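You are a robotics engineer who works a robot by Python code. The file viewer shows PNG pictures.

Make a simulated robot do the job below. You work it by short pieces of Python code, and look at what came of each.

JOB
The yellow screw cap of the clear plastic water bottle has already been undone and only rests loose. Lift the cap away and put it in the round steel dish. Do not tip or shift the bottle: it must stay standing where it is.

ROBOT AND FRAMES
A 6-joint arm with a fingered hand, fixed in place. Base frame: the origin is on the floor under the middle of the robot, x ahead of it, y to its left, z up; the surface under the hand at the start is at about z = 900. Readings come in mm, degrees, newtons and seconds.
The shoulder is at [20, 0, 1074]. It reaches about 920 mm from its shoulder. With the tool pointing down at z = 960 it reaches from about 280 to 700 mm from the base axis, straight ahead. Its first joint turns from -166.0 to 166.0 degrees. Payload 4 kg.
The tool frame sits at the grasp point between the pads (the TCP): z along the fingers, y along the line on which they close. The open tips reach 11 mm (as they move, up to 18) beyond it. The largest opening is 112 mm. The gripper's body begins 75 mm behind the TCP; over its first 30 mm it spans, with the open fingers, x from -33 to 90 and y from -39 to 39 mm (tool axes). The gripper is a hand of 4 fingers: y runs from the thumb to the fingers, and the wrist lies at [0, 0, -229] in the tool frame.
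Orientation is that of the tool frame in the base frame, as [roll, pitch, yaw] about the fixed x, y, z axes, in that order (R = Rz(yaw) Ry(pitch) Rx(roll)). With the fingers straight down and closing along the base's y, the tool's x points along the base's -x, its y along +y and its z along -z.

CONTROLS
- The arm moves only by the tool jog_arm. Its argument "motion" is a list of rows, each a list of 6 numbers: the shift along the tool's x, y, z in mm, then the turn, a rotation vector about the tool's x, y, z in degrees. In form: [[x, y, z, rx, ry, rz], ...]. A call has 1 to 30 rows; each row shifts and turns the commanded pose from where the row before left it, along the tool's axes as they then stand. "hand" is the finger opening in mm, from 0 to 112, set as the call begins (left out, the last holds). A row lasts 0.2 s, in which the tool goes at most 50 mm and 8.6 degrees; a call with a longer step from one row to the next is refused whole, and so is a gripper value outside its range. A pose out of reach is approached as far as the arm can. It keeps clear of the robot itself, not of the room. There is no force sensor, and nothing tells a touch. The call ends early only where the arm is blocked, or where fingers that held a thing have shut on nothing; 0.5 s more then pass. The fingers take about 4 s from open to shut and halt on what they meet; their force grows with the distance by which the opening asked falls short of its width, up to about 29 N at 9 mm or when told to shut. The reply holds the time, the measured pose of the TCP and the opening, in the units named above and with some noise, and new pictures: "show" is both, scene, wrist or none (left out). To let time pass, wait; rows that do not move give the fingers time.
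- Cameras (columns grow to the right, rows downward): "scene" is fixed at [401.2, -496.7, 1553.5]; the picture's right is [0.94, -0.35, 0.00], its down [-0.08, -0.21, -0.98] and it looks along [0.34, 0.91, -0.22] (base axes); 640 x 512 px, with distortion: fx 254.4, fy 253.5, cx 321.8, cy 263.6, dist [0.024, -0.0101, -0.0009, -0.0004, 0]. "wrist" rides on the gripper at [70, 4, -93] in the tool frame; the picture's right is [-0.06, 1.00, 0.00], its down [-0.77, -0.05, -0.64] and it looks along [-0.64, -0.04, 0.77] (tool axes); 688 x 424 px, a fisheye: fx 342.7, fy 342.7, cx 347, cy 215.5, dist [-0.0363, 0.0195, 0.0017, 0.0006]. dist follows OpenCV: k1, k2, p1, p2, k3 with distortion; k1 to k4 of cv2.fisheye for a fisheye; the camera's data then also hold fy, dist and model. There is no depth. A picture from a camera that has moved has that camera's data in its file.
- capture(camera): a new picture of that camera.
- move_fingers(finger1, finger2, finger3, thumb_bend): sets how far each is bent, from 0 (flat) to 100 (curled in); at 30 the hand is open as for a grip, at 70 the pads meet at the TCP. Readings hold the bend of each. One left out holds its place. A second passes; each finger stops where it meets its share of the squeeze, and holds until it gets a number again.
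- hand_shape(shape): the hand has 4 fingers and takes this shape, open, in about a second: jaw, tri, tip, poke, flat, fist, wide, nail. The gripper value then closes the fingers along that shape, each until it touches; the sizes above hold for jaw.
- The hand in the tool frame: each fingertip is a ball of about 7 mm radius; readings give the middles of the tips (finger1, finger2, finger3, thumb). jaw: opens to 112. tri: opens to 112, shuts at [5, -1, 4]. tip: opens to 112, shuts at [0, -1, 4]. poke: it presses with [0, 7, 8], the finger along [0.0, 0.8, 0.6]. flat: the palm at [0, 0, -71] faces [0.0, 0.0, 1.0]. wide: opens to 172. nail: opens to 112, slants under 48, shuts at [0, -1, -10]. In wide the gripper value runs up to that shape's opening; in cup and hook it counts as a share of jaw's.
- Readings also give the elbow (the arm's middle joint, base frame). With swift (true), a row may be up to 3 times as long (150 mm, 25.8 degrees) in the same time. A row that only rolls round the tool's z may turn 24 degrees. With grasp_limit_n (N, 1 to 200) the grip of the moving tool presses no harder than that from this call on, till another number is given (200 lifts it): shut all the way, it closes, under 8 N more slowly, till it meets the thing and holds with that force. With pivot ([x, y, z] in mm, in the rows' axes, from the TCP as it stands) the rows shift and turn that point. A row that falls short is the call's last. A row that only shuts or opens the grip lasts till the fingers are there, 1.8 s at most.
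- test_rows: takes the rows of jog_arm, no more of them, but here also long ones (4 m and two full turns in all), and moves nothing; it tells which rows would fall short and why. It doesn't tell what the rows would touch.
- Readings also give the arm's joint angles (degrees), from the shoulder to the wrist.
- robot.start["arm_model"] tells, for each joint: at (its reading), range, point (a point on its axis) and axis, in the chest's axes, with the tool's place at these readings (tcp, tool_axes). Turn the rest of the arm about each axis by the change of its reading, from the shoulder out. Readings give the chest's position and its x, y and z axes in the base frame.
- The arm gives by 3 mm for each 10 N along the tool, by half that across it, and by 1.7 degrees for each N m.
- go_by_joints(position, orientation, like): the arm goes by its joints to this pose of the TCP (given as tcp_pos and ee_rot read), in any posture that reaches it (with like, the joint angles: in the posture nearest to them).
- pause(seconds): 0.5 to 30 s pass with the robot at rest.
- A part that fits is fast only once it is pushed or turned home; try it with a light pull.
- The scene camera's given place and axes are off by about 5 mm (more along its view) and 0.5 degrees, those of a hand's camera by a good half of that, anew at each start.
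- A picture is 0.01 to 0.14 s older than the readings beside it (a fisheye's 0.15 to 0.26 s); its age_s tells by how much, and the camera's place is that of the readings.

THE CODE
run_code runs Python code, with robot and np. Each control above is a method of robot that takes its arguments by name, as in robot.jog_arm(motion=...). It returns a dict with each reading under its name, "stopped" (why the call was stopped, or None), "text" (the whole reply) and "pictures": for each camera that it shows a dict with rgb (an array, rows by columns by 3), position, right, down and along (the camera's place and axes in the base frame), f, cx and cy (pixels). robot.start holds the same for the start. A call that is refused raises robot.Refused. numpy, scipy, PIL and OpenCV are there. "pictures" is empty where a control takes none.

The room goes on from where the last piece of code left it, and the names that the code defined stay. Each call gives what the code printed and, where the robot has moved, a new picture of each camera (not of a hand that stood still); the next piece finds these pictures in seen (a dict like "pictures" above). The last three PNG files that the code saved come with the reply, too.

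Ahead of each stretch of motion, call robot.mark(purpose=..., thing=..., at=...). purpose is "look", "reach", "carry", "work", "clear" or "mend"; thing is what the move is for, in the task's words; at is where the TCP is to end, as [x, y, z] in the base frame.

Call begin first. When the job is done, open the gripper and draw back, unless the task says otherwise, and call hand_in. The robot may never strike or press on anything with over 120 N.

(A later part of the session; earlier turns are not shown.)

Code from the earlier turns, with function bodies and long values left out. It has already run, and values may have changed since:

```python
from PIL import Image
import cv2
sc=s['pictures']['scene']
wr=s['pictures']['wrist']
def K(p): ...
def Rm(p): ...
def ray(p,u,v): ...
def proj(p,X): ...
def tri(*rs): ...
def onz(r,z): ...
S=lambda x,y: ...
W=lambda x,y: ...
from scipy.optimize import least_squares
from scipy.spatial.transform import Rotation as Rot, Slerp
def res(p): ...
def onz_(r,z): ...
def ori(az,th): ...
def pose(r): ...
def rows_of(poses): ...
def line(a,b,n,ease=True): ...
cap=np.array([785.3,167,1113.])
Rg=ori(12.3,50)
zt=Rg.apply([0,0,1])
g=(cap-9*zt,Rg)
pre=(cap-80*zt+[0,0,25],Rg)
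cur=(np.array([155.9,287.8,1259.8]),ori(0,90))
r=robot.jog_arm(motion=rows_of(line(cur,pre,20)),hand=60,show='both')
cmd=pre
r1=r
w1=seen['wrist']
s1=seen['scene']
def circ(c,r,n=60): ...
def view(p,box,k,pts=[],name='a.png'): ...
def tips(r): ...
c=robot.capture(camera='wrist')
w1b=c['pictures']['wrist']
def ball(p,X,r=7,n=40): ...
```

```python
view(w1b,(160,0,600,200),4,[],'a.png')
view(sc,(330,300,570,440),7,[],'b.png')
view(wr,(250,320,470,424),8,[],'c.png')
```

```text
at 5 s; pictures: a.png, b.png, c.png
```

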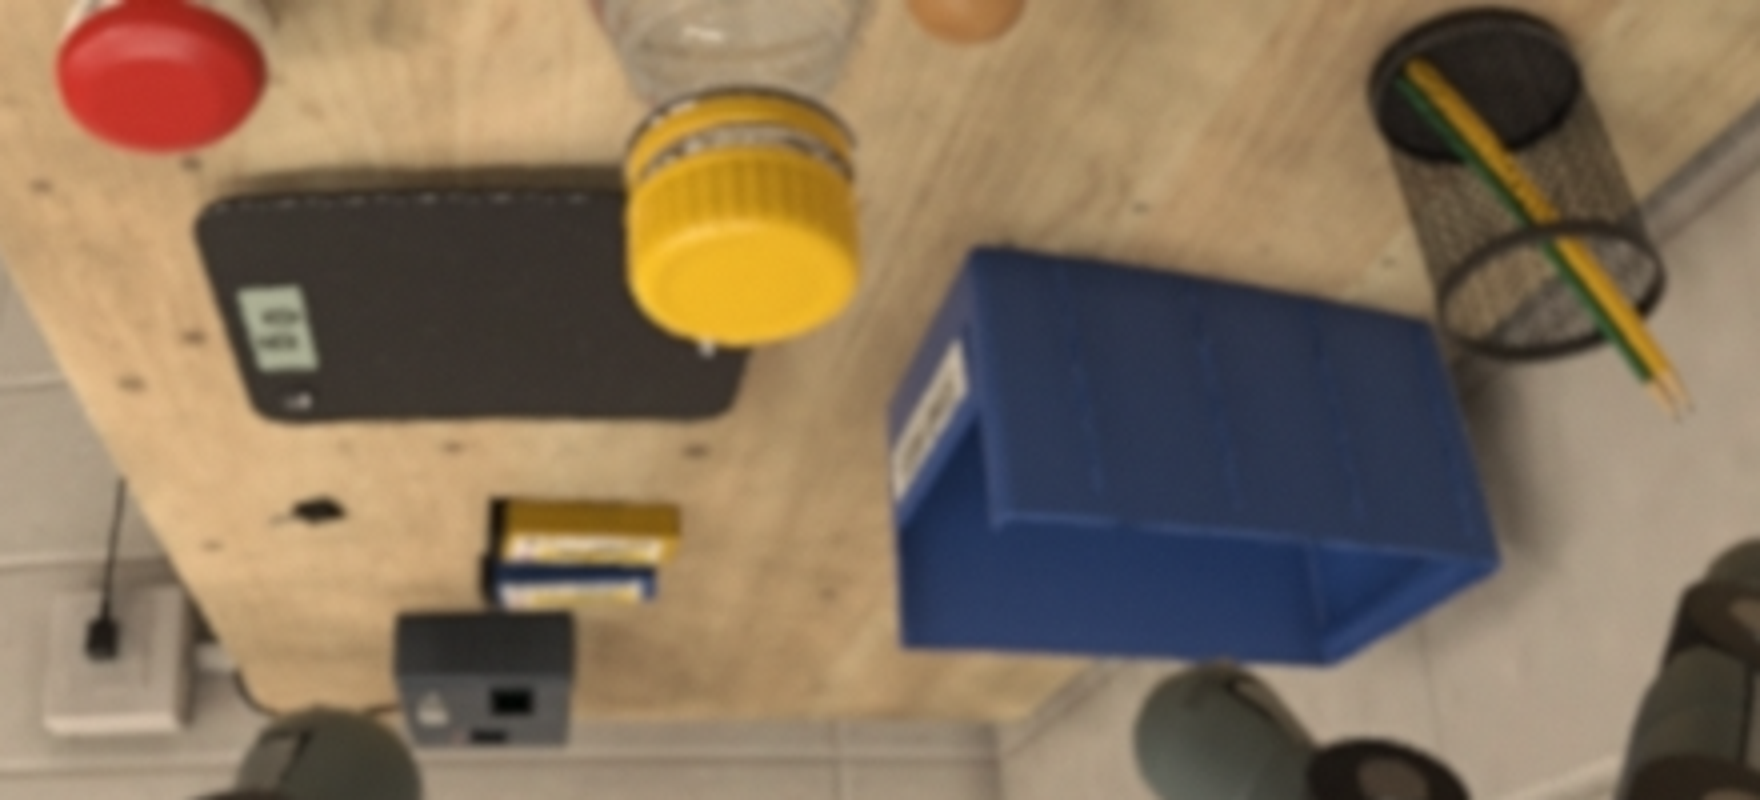

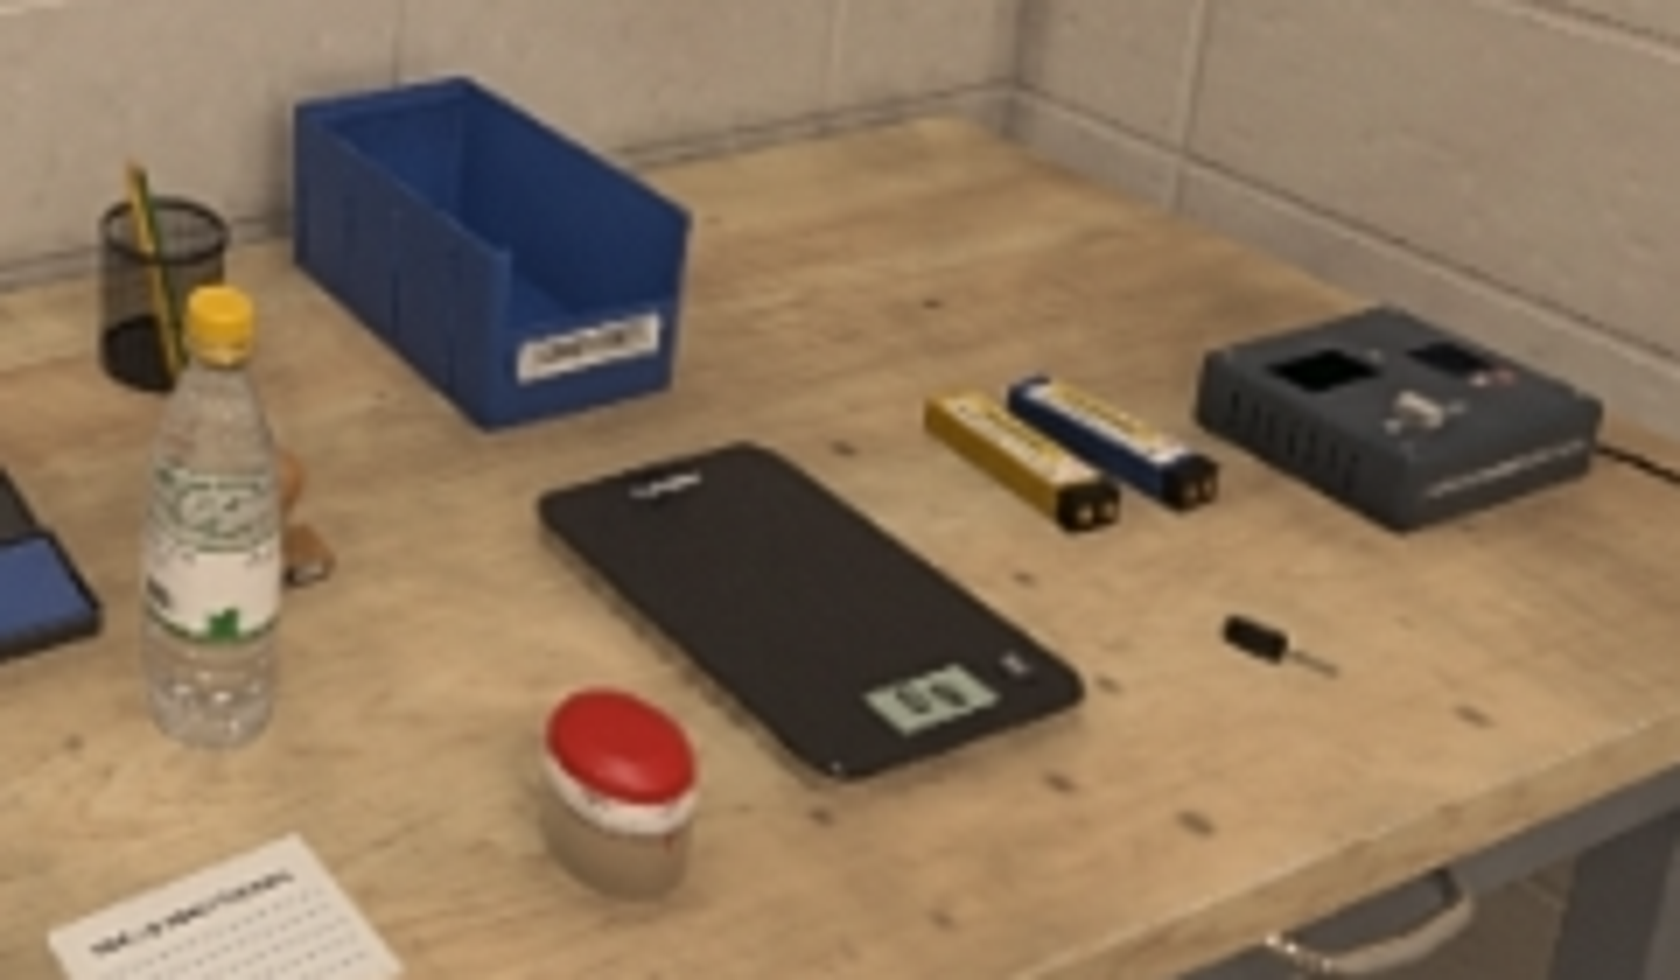

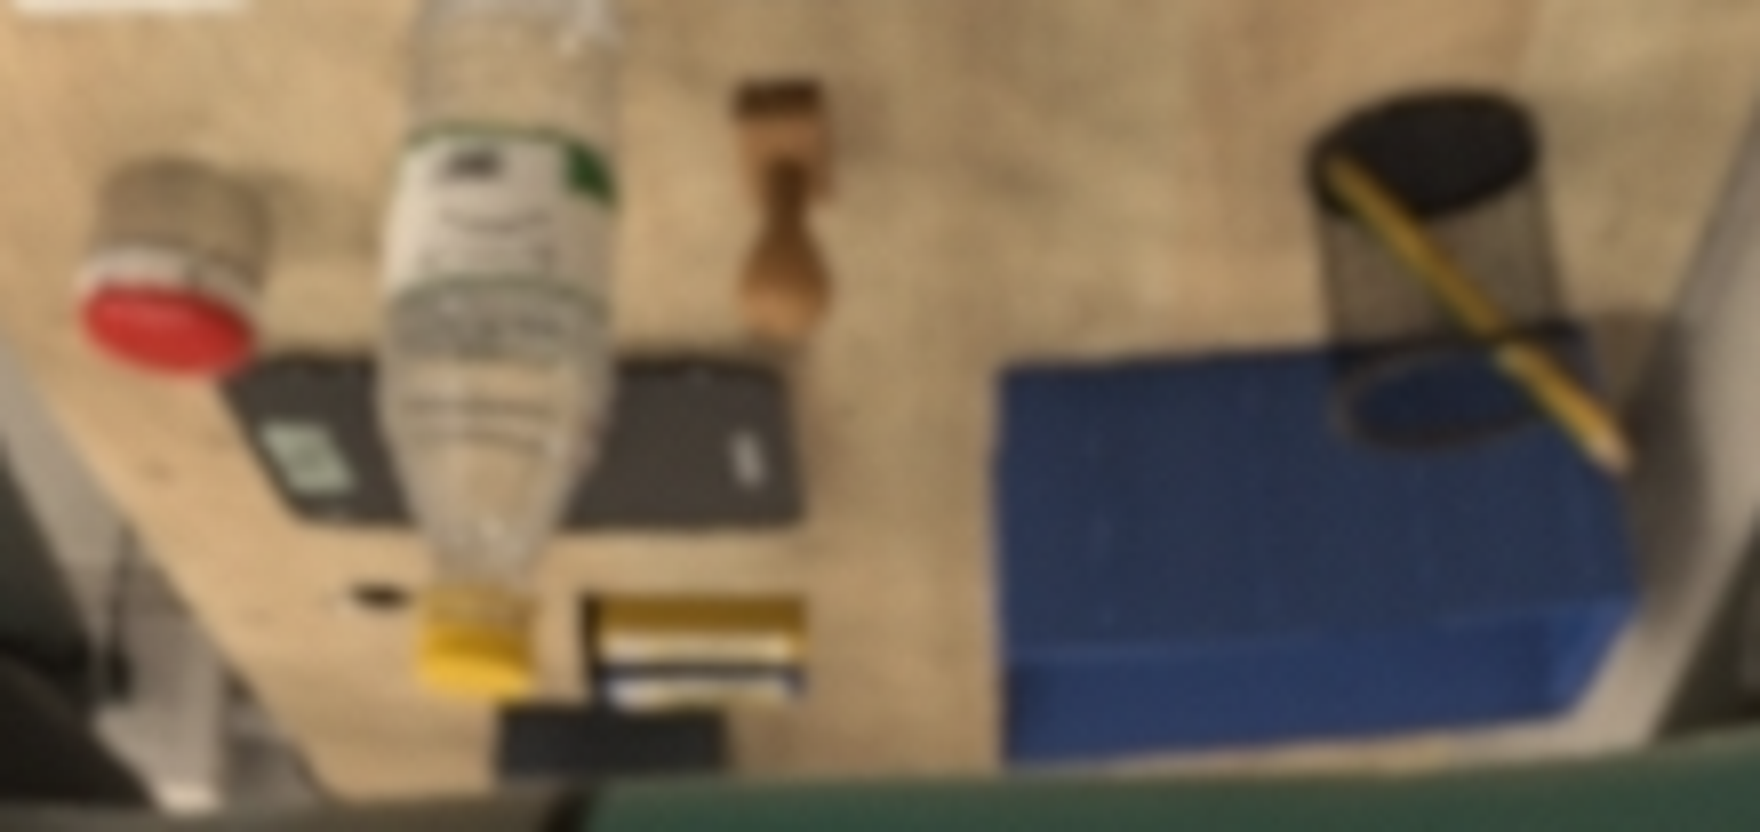

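```python
def px(x0,y0,k): return lambda x,y:(x0+x/k-.5,y0+y/k-.5)
A=px(160,0,4);B=px(330,300,7);C=px(250,320,8);S5=px(180,290,5);W5=px(230,180,5);F=px(130,90,3);S15=px(335,330,15);S11=px(300,280,11);S8=px(80,230,8)
cams={'s':sc,'w0':wr,'w1':w1b}
L={ # name:(on table?, obs)
'cap':(0,{'s':S15(400,200),'w0':C(476,678),'w1':px(295,0,10)(506,712)}),
'disp':(0,{'s':B(932,700),'w0':C(308,458),'w1':A(278,329)}),
'red':(0,{'s':B(621,745),'w0':C(168,330),'w1':A(161,74)}),
'pen':(0,{'s':B(164,230),'w0':C(1460,392),'w1':A(1552,291)}),
'bin1':(1,{'s':B(487,432),'w0':C(1000,371),'w1':A(973,250)}),
'bin2':(0,{'s':B(296,105),'w0':C(1640,598),'w1':A(1500,560)}),
'bin3':(0,{'s':B(465,77),'w0':C(1570,714),'w1':A(1333,664)}),
'bin4':(0,{'s':B(692,213),'w0':C(1005,765),'w1':A(903,646)}),
'sd':(0,{'s':B(1255,639),'w0':C(378,597),'w1':A(318,511)}),
'k1':(1,{'s':B(822,817),'w1':A(192,163)}),
'k2':(1,{'s':B(1058,781),'w1':A(193,337)}),
'k3':(1,{'s':B(1195,823),'w1':A(131,383)}),
'k4':(1,{'s':B(843,447),'w1':A(696,451)}),
'k5':(1,{'s':B(1022,578),'w1':A(453,447)}),
'k6':(1,{'s':B(940,917),'w1':A(40,186)}),
'k7':(1,{'s':S5(545,544),'w0':W5(590,368)}),
'k8':(1,{'s':S5(603,435),'w0':W5(845,472)}),
'k9':(1,{'s':S5(802,580),'w0':W5(406,612)}),
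'k10':(1,{'s':S5(250,775),'w0':F(413,244)}),
'c1':(1,{'s':S5(963,646),'w0':W5(254,704)}),
'c2':(1,{'s':S5(1039,742),'w0':W5(112,708)}),
}
T0=tips(robot.start);T1=tips(r1)
known=[('w0',T0[0],F(1234,138)),('w0',T0[1],F(1198,283)),('w0',T0[2],F(1162,402)),('w0',T0[3],F(150,338)),('w1',T1[1],F(997,284)),('w1',T1[3],F(340,325)),('w1',T1[0],F(1420,195)),
('s',T0[3],S8(418,778)),('s',T0[0],S8(472,637)),('s',T0[1],S8(533,630)),('s',T0[2],S8(595,625)),('s',T1[1],S11(484,443)),('s',T1[0],S11(338,415))]
def adj(p,d):
    q=dict(p);R=Rm(p);q['position']=p['position']+R@d[:3];R2=R@Rot.from_rotvec(d[3:6],degrees=True).as_matrix()
    q['right'],q['down'],q['along']=R2.T
    if len(d)>6: q['f']=p['f']*(1+d[6]);q['fy']=p['fy']*(1+d[6])
    return q
def BA(wt=1.5,sf=0.002):
    names=list(L)
    X0=np.array([tri(*[ray(cams[k],*uv) for k,uv in L[n][1].items()])[0] for n in names])
    def mk(x): return {k:adj(p,x[:7] if k=='s' else x[7:14]) for k,p in cams.items()}
    def res(x):
        cc=mk(x);r=list(x[:7]/[5,5,8,.5,.5,.5,sf])+list(x[7:14]/[3,3,5,.3,.3,.3,sf])+[(x[14]-900)/3]
        for n,X in zip(names,x[15:].reshape(-1,3)):
            if L[n][0]: r.append((X[2]-x[14])/.5)
            for k,uv in L[n][1].items(): r+=list((proj(cc[k],X)[0]-uv)/(.4 if k=='s' else .6))
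        for k,X,uv in known: r+=list((proj(cc[k],X)[0]-uv)/(.5 if k=='s' else wt))
        return np.array(r)
    f=least_squares(res,np.r_[np.zeros(14),900,X0.ravel()],x_scale='jac')
    print('cost',round(f.cost,1),len(f.fun)-len(f.x),'scene',f.x[:7].round(3),'wrist',f.x[7:14].round(3),'table',f.x[14].round(1),'cap',f.x[15:18].round(1))
    print(f.fun[-2*len(known):].round(1))
    return f.x
np.set_printoptions(suppress=True,linewidth=160)
x=BA(); BA(100); BA(1.5,0.02);
```

```text
cost 28.1 78 scene [-1.753 -0.831 -8.083  0.025 -0.004 -0.187 -0.001] wrist [-2.228 -0.63  10.105  0.117 -0.264  0.013  0.001] table 898.1 cap [ 784.5  163.1 1118. ]
[-2.  -1.1 -1.1 -1.3 -1.3 -0.7  0.6  0.7  2.4  1.  -0.2  0.8  1.3  0.8 -0.2 -1.2 -0.5  1.3 -0.2  1.1 -0.6  0.5 -0.1 -0.8 -0.5 -0.7]
cost 16.2 78 scene [-0.837  1.024 -7.108  0.104 -0.097 -0.09  -0.   ] wrist [-2.061 -0.206  7.378  0.202 -0.23   0.093  0.002] table 898.5 cap [ 783.   163.2 1117.9]
[-0.1 -0.  -0.1 -0.  -0.1 -0.   0.   0.   0.   0.   0.   0.  -0.   0.  -0.3 -1.2 -0.4  1.4 -0.   1.2 -0.4  0.6  0.5 -1.1 -0.  -0.9]
cost 27.1 78 scene [-1.68   0.13  -2.447  0.123 -0.014 -0.218 -0.009] wrist [-2.188 -0.738  9.909  0.059 -0.281 -0.002  0.002] table 898.5 cap [ 784.6  163.  1118.1]
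[-2.  -1.1 -1.1 -1.3 -1.3 -0.7  0.6  0.7  2.3  1.  -0.2  0.7  1.3  0.9 -0.6 -1.2 -0.4  1.3  0.   1.  -0.3  0.5 -0.1 -0.6 -0.5 -0.5]
at 5 s; pictures: none, as the robot has not moved
```

```python
dS,dW=x[:7],x[7:14]
wc=adj(w1b,dW)
ct=x[15:18].copy()
view(wc,(295,0,395,100),10,[(circ(ct-[0,0,1],15.2),(255,0,0)),(circ(ct-[0,0,13],15.2),(0,0,255)),(circ(ct-[0,0,18],15.2),(0,255,0))],'a.png')
scc=adj(sc,dS);wrc=adj(wr,dW)
S=lambda x,y: ray(scc,*S5(x,y)); W=lambda x,y: ray(wrc,*W5(x,y))
f=least_squares(res,[490,425,935,65]);print(f.x,np.round(f.fun,1))
print(onz(W(1025,228),900.5))
```

```text
[486.92702987 417.40669027 935.09398185  74.17147979] [-1.8 -0.   1.9 -1.6 -3.2 -2.2  0.1  0.9  0.4 -0.8 -0.3  1.1 -1.2 -0.7  2.5  3.5  0.4 -0.3  1.4]
[493.8 417.2 900.5]
at 5 s; pictures: a.png
```

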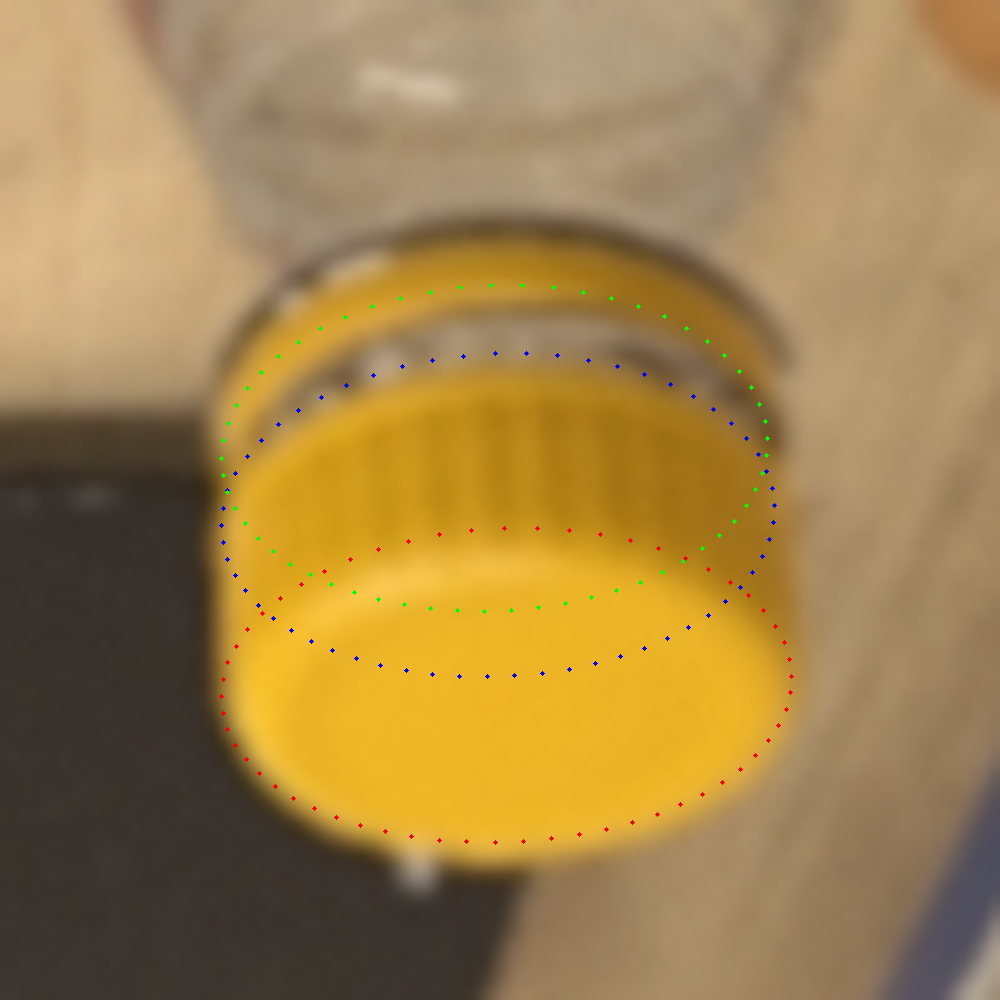

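```python
cap=np.array([784.5,163.2,1112.3])
g=(cap-Rg.apply([-0.2,-0.7,3.8]),Rg)
robot.mark(purpose='reach',thing='yellow screw cap',at=[float(v) for v in g[0].round(1)])
r=robot.jog_arm(motion=rows_of(line(cmd,g,9)),hand=46,show='both'); print(r['text'],g[0])
cmd=g; r2=r
w2=adj(robot.capture(camera='wrist')['pictures']['wrist'],dW)
view(w2,(240,100,470,270),6,[(circ(ct,15.4),(255,0,0)),(circ(ct-[0,0,12],15.4),(0,0,255))]+[(ball(w2,X),(0,255,0)) for X in tips(r2)],'a.png')
```

```text
t: 7.5
tcp_pos: [781.5, 162.3, 1115.7]
ee_rot: [179.9, 40.0, -168.0]
width: 45.5
shape: tip
bend: [2.0, 54.0, 2.0, 54.0]
fingertips: [[17.9, 86.8, -9.9], [0.0, 29.1, 4.9], [-19.0, 86.1, -9.8], [0.1, -31.1, 3.6]]
joint angles: [-12.0, 51.6, 0.0, 44.7, -0.2, 43.8, -89.9]
elbow: [341.8, 70.0, 1286.3]
joints allow a turn about the tool's z of: [260.0, -80.0]
chest position: [1.1, 0.4, 1073.5]
chest axes: [[1.0, 0.0, 0.0], [0.0, 1.0, 0.0], [0.0, 0.0, 1.0]] [ 781.81466206  163.33094724 1115.08241136]
at 8 s; pictures: scene, wrist, a.png
```

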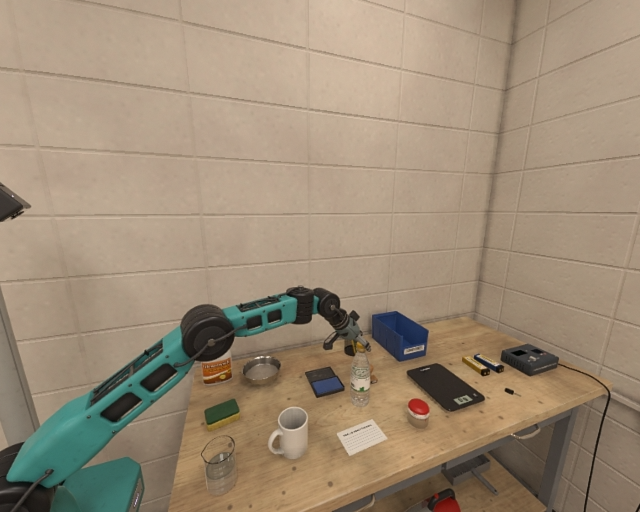

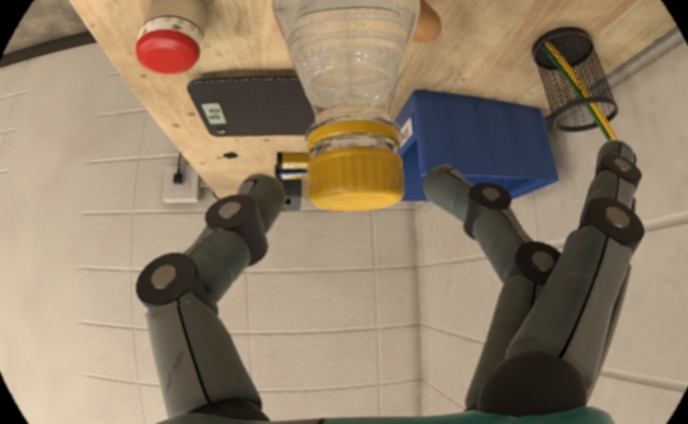

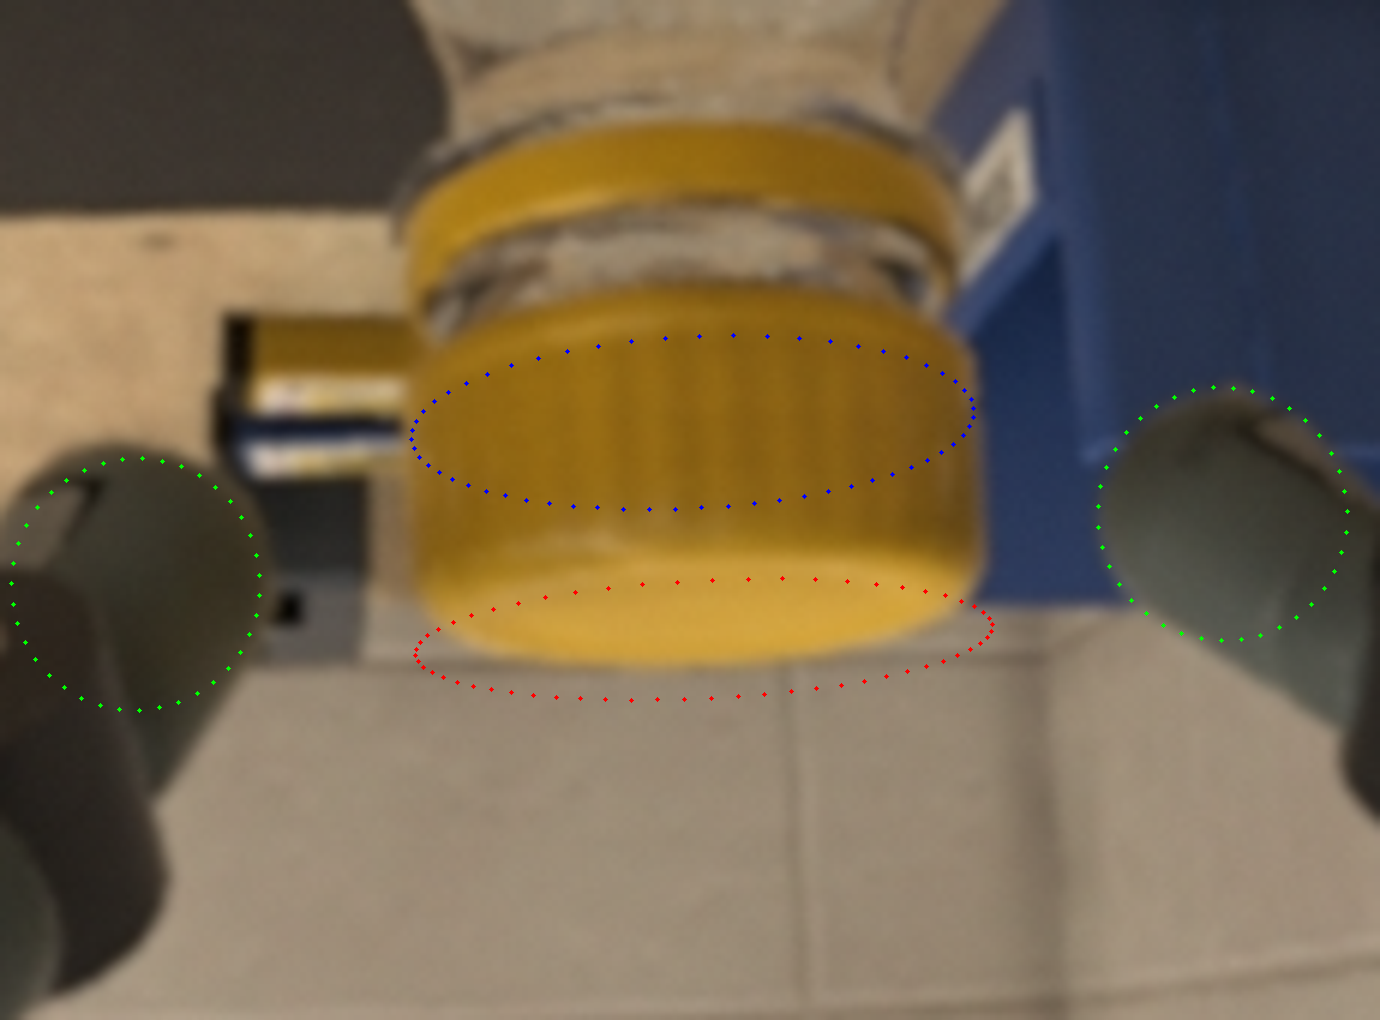

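```python
cs=[robot.capture(camera='wrist')['pictures']['wrist'] for i in range(4)]
for c_ in cs: print(c_['position'],c_['along'])
w2r=cs[0]
view(w2r,(120,0,630,240),3,[],'a.png')
from scipy.ndimage import map_coordinates
def prof(p,u0,v0,u1,v1,n=60):
    im=p['rgb'].astype(float);u=np.linspace(u0,u1,n);v=np.linspace(v0,v1,n)
    return u,v,np.array([map_coordinates(im[...,i],[v,u],order=1) for i in range(3)]).T
view(w2r,(295,110,415,220),10,[],'b.png')
s2=robot.capture(camera='scene')['pictures']['scene']
view(adj(s2,dS),(335,320,385,370),20,[(ball(adj(s2,dS),tips(r2)[3]),(0,255,0)),(circ(ct,15.4),(255,0,0))],'c.png')
```

```text
[ 668.8  142.7 1142.6] [ 0.9702  0.166  -0.1767]
[ 668.8  142.7 1142.6] [ 0.9702  0.166  -0.1767]
[ 668.8  142.7 1142.6] [ 0.9702  0.166  -0.1767]
[ 668.8  142.7 1142.6] [ 0.9702  0.166  -0.1767]
at 8 s; pictures: a.png, b.png, c.png
```

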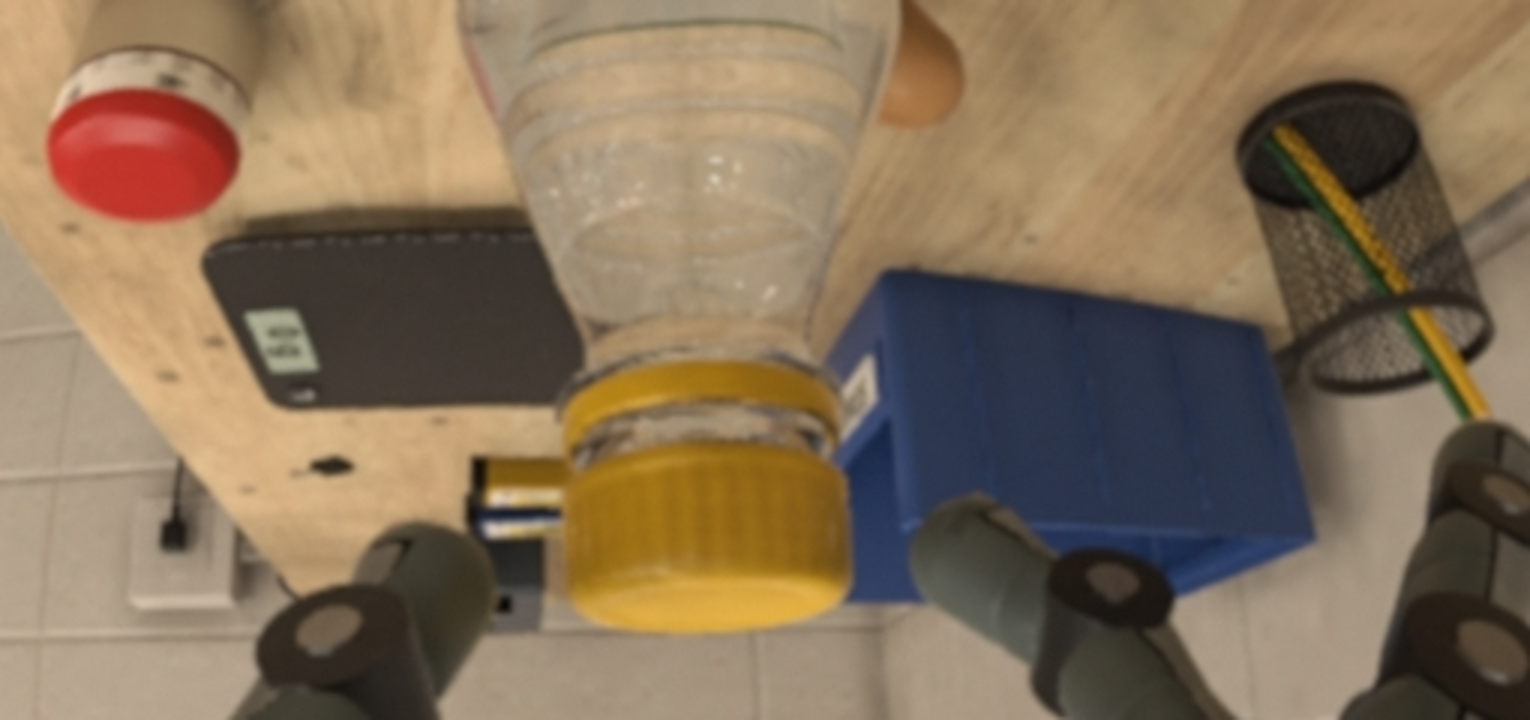

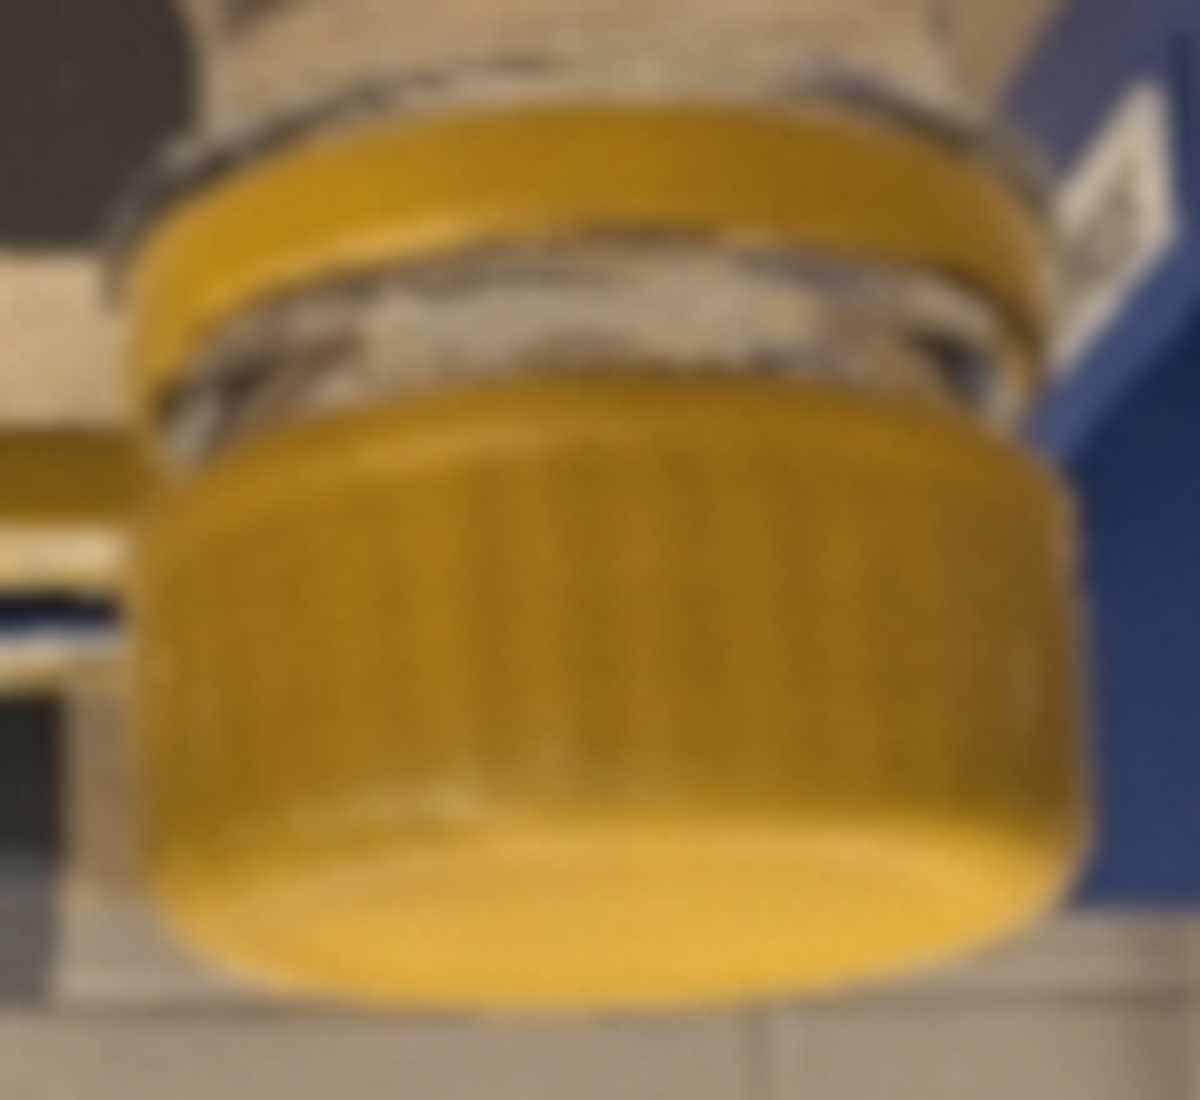

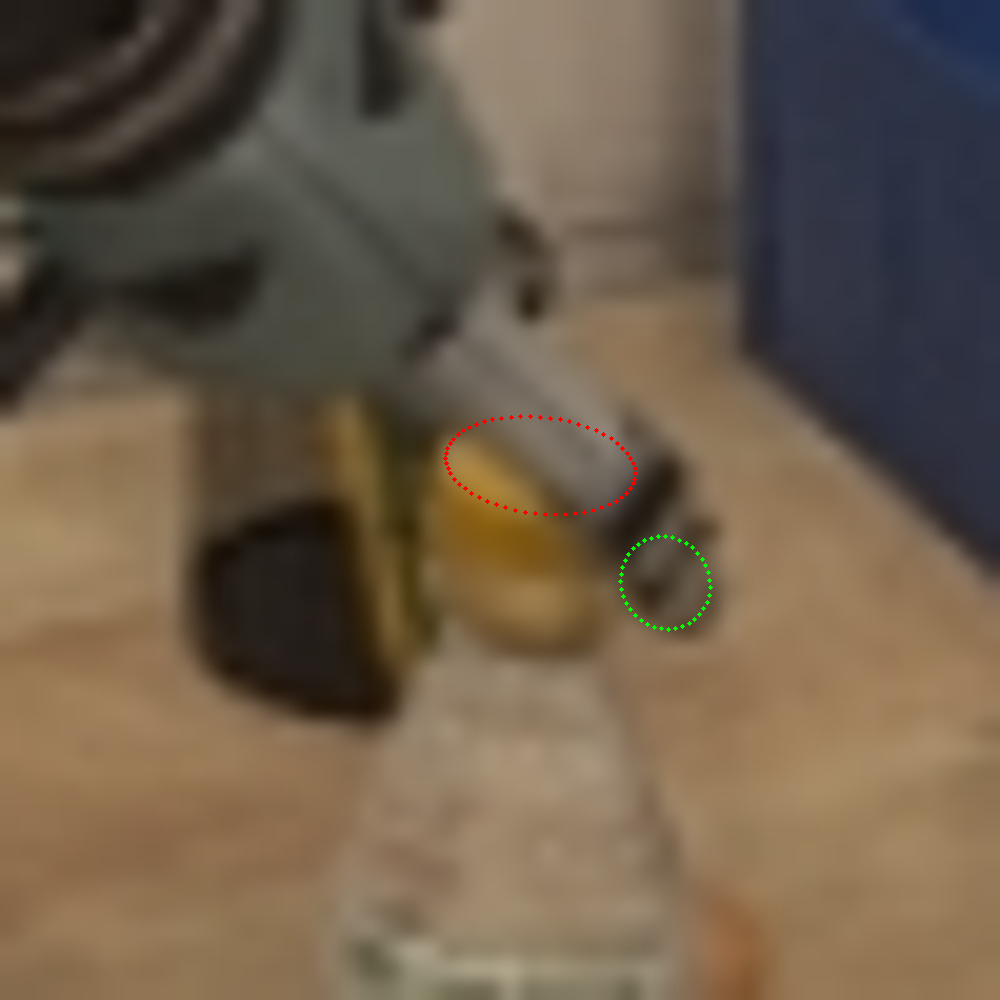

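```python
G=px(120,0,3);H=px(295,110,10)
cams['w2']=w2r
for n,uv in {'cap':H(610,915),'disp':G(282,341),'red':G(144,154),'pen':G(1396,342),'bin1':G(885,271),'bin2':G(1314,540),'sd':G(332,466),'k2':G(213,342),'k3':G(168,375),'k5':G(440,420),'k6':G(70,228)}.items(): L[n][1]['w2']=uv
T2=tips(r2)
names=list(L)
X0=np.array([tri(*[ray(cams[k],*uv) for k,uv in L[n][1].items()])[0] for n in names])
kn=known+[('w2',T2[1],G(970,556)),('w2',T2[3],G(428,590))]
wk=['w0','w1','w2']
def res2(x):
    c0={k:adj(p,x[:7] if k=='s' else x[7:14]) for k,p in cams.items()}
    cc=dict(c0)
    for i,k in enumerate(wk): cc[k]=adj(c0[k],x[16+6*i:22+6*i])
    r=list(x[:7]/[5,5,8,.5,.5,.5,.002])+list(x[7:14]/[3,3,6,.3,.3,.3,.002])+[(x[14]-900)/3]+list(x[16:34]/np.tile([.4,.4,.4,.1,.1,.1],3))
    P=x[34:].reshape(-1,3)
    for n,X in zip(names,P):
        if L[n][0]: r.append((X[2]-x[14])/.5)
        for k,uv in L[n][1].items(): r+=list((proj(cc[k],X)[0]-uv)/(.3 if k=='s' else .5))
    for k,X,uv in kn: r+=list((proj(c0[k],X)[0]-uv)/(.4 if k=='s' else 1.8))
    for k,wd in (('w1',57.8),('w2',95.5)):
        u=proj(cc[k],circ(P[0]-[0,0,3],x[15],120))[:,0]; r.append((np.ptp(u)-wd)/.5)
    return np.array(r)
f=least_squares(res2,np.r_[x[:15],15.5,np.zeros(18),X0.ravel()],x_scale='jac');x2=f.x
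print(f.cost,x2[:16].round(2),x2[16:34].round(2),x2[34:37].round(1))
sd=np.sqrt(np.diag(np.linalg.inv(f.jac.T@f.jac)));print(sd[34:37])
c0=adj(w2r,x2[7:14]);cc=adj(c0,x2[28:34])
ct2=c0['position']+Rm(c0)@(Rm(cc).T@(x2[34:37]-cc['position']))
mid=(T2[1]+T2[3])/2
print(ct2,mid,Rot.from_euler('z',-12,degrees=True).apply(ct2-mid))
view(c0,(295,110,415,220),10,[(circ(ct2-[0,0,1.5],x2[15]),(255,0,0)),(circ(ct2-[0,0,13],x2[15]),(0,0,255))],'b.png')
```

```text
38.48782495505375 [ -0.44  -1.04  -8.69  -0.    -0.06  -0.17  -0.    -2.29  -0.57  10.     0.09  -0.21  -0.09   0.   897.08  15.64] [-0.14 -0.18 -0.06  0.09 -0.04  0.02  0.01 -0.37 -0.03  0.02  0.02  0.06  0.26  0.58 -0.09 -0.11  0.02 -0.06] [ 785.8  163.3 1116.6]
[0.99363381 0.48466868 0.52681507]
[ 785.7893537   163.07159799 1115.78288825] [ 784.34214714  161.88936135 1112.4108397 ] [1.66138244 0.85551078 3.37204855]
at 8 s; pictures: b.png
```

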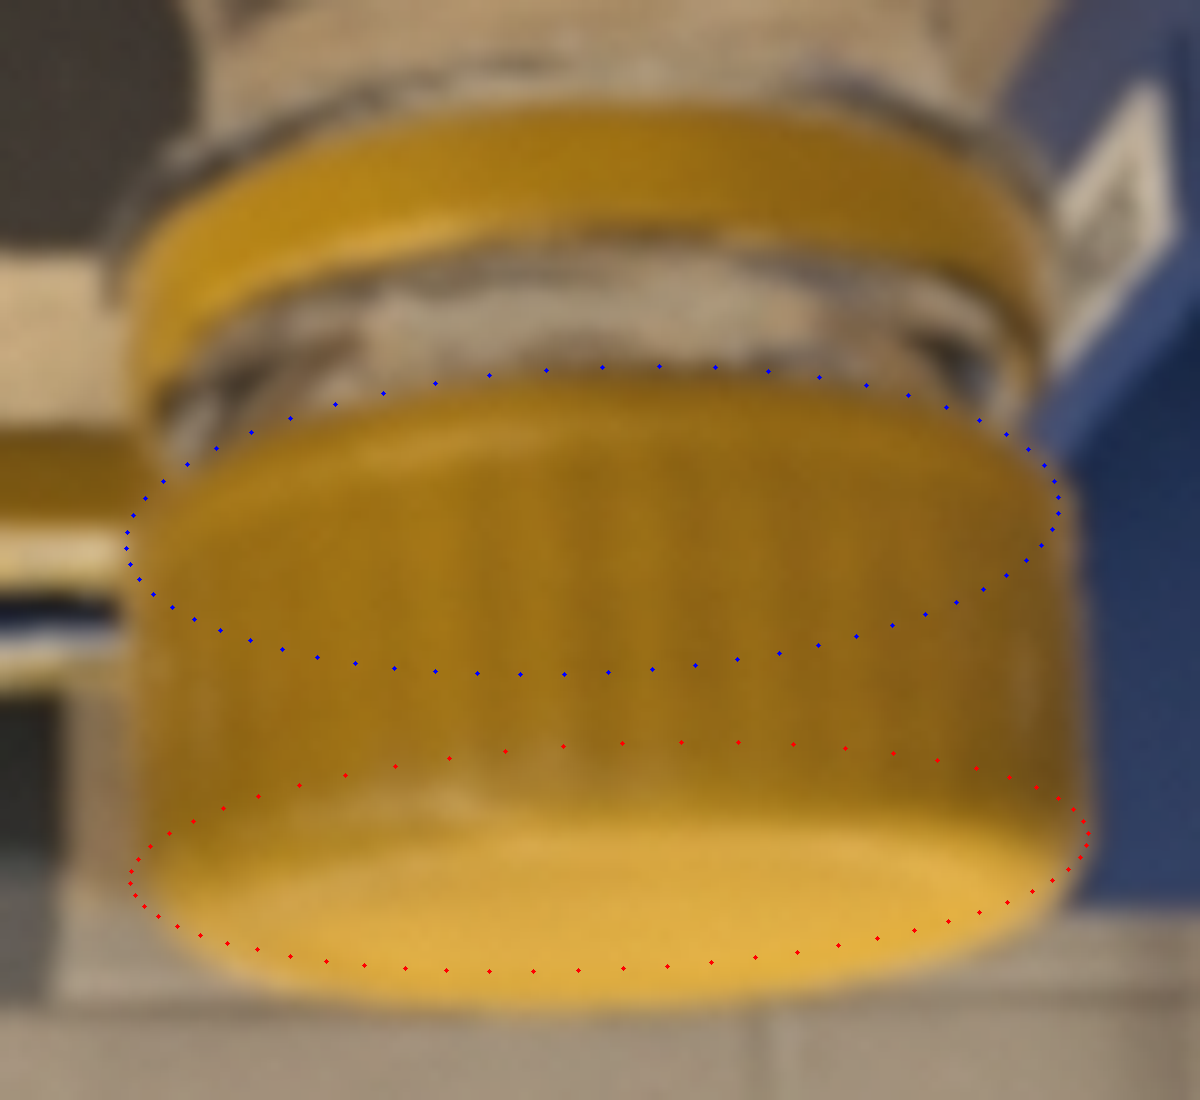

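```python
dS,dW=x2[:7],x2[7:14]
g2=(cmd[0]+Rot.from_euler('z',12,degrees=True).apply([1.3,0.7,-3.0]),Rg)
robot.mark(purpose='reach',thing='yellow screw cap',at=[float(v) for v in g2[0].round(1)])
r=robot.jog_arm(motion=rows_of([cmd,g2])); cmd=g2; print(r['tcp_pos'])
r=robot.jog_arm(motion=[[0]*6],hand=0,grasp_limit_n=5,show='both'); print(r['text']); r3=r
w3=adj(robot.capture(camera='wrist')['pictures']['wrist'],dW)
view(w3,(240,100,470,270),6,[(circ(ct2-[0,0,1.5],15.6),(255,0,0)),(circ(ct2-[0,0,13],15.6),(0,0,255))]+[(ball(w3,X),(0,255,0)) for X in tips(r3)],'a.png')
```

```text
[782.3, 165.3, 1111.9]
t: 9.5
tcp_pos: [782.3, 165.4, 1111.9]
ee_rot: [179.9, 40.0, -168.0]
width: 25.7
shape: tip
bend: [9.0, 61.0, 9.0, 61.0]
fingertips: [[19.5, 81.3, -5.8], [0.1, 19.6, 5.0], [-18.6, 81.3, -6.0], [0.6, -22.7, 3.4]]
joint angles: [-12.1, 51.8, 0.0, 44.8, -0.1, 43.4, -89.8]
elbow: [341.5, 67.8, 1284.4]
joints allow a turn about the tool's z of: [260.0, -80.0]
chest position: [1.1, 0.4, 1073.5]
chest axes: [[1.0, 0.0, 0.0], [0.0, 1.0, 0.0], [0.0, 0.0, 1.0]]
at 10 s; pictures: scene, wrist, a.png
```

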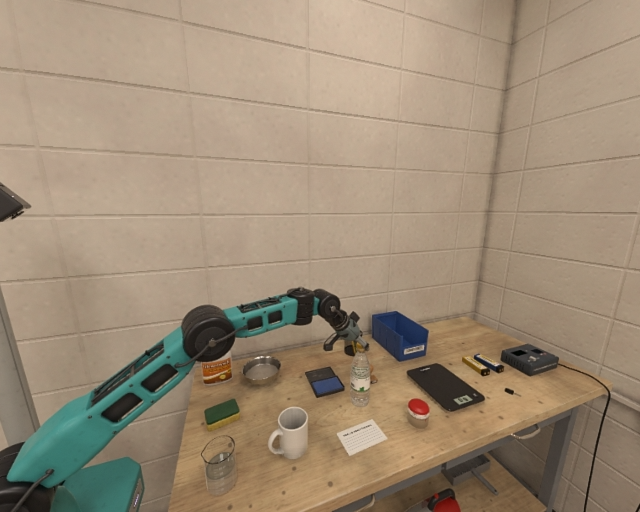

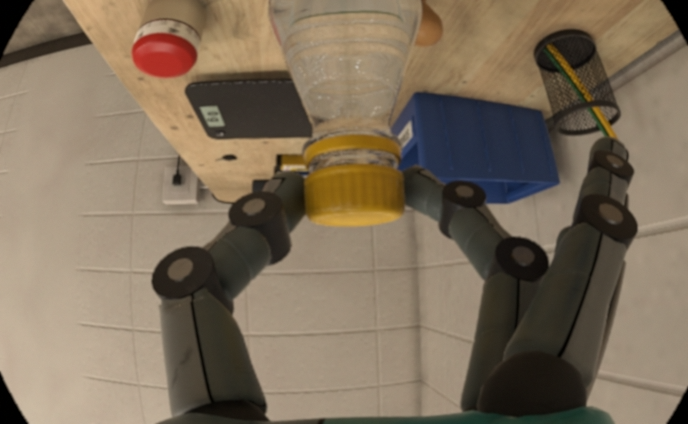

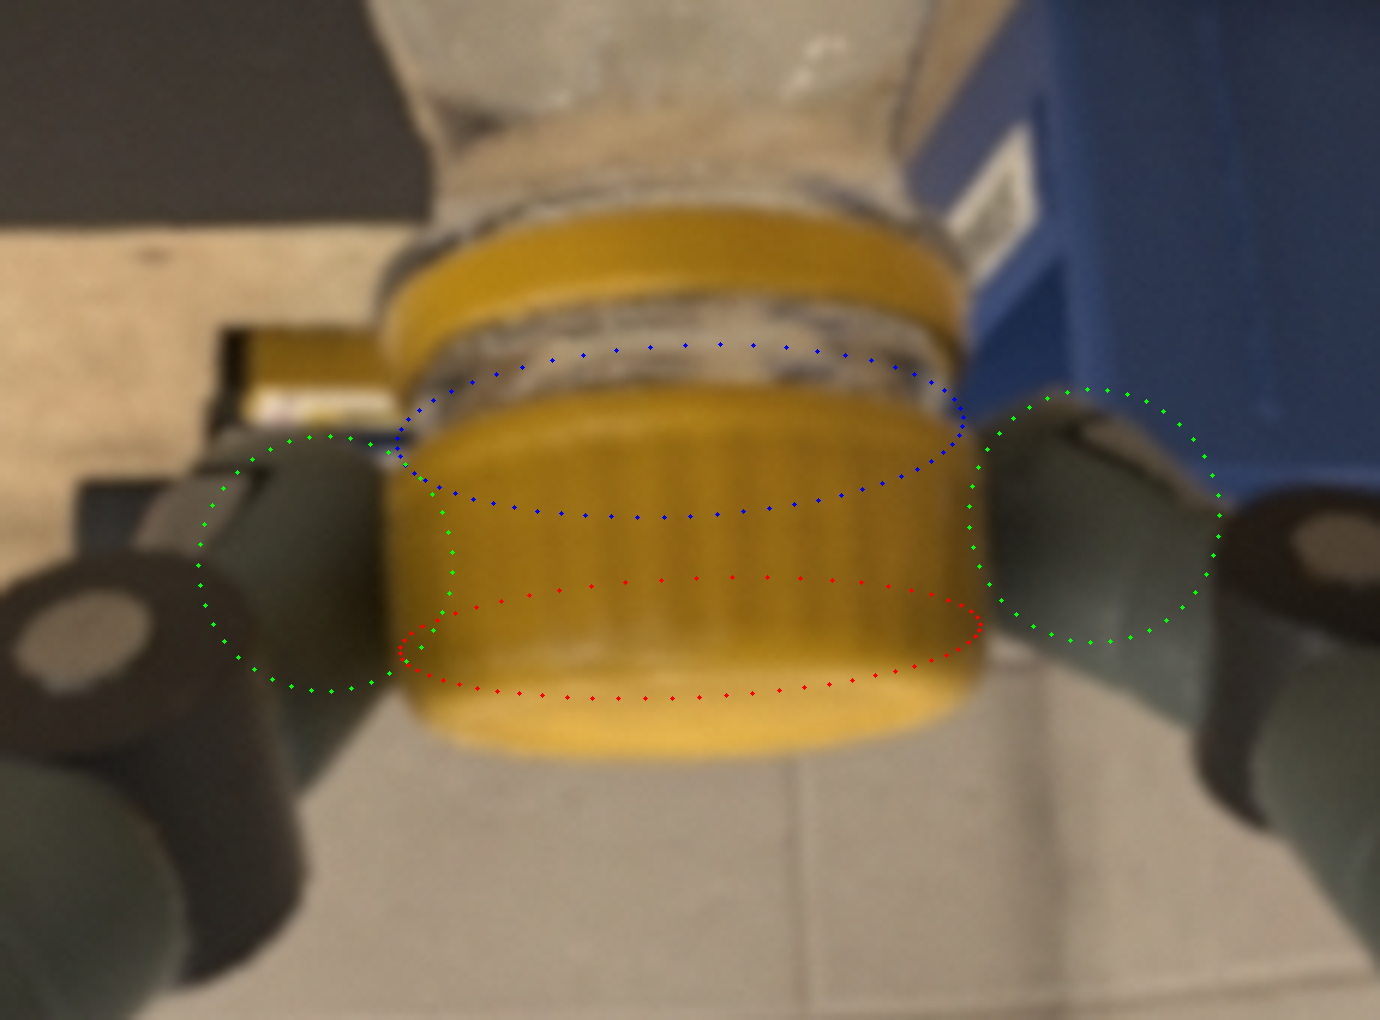

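```python
w2c=adj(w2r,dW)
def gray(p): return cv2.cvtColor(p['rgb'],cv2.COLOR_RGB2GRAY)
def flow(pa,pb,pts,win=21):
    a=gray(pa).astype(np.float32);b=gray(pb).astype(np.float32);b*=a.mean()/b.mean()
    q,st,e=cv2.calcOpticalFlowPyrLK(a.clip(0,255).astype(np.uint8),b.clip(0,255).astype(np.uint8),np.array(pts,np.float32)[:,None],None,winSize=(win,win),maxLevel=2,criteria=(3,50,0.001))
    return q[:,0]
P=dict(zip(names,x2[34:].reshape(-1,3)))
use=['disp','red','pen','bin1','bin2','sd','k3','k6']
X=np.array([P[n] for n in use]+[onz_(ray(w2c,562,45),903),onz_(ray(w2c,191,84),912),onz_(ray(w2c,178,176),760)])
u0=proj(w2c,X);u1=flow(w2c,w3,u0,31);print((u1-u0).round(2))
f=least_squares(lambda d:np.r_[(proj(adj(w2c,d),X)-u1).ravel()/.2,d[3:]/.15],np.zeros(6),loss='soft_l1');print(f.x.round(2),Rm(w2c)@f.x[:3],f.fun.round(1))
print(w3['position']-w2c['position'])
s3=robot.capture(camera='scene')['pictures']['scene']
pts=[(360,362),(360,372),(360,385),(360,398),(418,410),(325,380)]
print((flow(s2,s3,pts,15)-pts).round(2))
a=np.hstack([s2['rgb'][335:412,340:385],s3['rgb'][335:412,340:385]]);Image.fromarray(a).resize((90*14,77*14),Image.BICUBIC).save('a.png')
a=np.hstack([w2c['rgb'][0:240,250:460],w3['rgb'][0:240,250:460]]);Image.fromarray(a).resize((420*4,240*4),Image.BICUBIC).save('b.png')
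```

```text
[[-1.54  2.72]
 [-3.21  3.63]
 [ 2.23  3.63]
 [ 0.4   2.35]
 [ 1.04  3.17]
 [-1.05  2.09]
 [-1.66  2.49]
 [-3.22  3.43]
 [ 2.21  2.53]
 [-2.03  3.08]
 [-0.92  1.47]]
[-0.17 -5.57  3.69 -0.05  0.07  0.04] [ 2.58890418  0.50500584 -6.14112619] [-0.4  0.8 -0.1  0.1  0.   0.1 -0.2  0.7  0.4 -0.8 -0.1  0.9 -0.1  0.7  3.4 -2.6 -0.  -0.  -0.5 -0.4  0.2 -1.1 -0.3  0.4  0.3]
[ 0.49950814  0.6889754  -3.59653458]
[[-0.02  0.01]
 [-0.01  0.01]
 [-0.    0.03]
 [ 0.01  0.09]
 [-0.02  0.02]
 [-0.05  0.07]]
at 10 s; pictures: a.png, b.png
```

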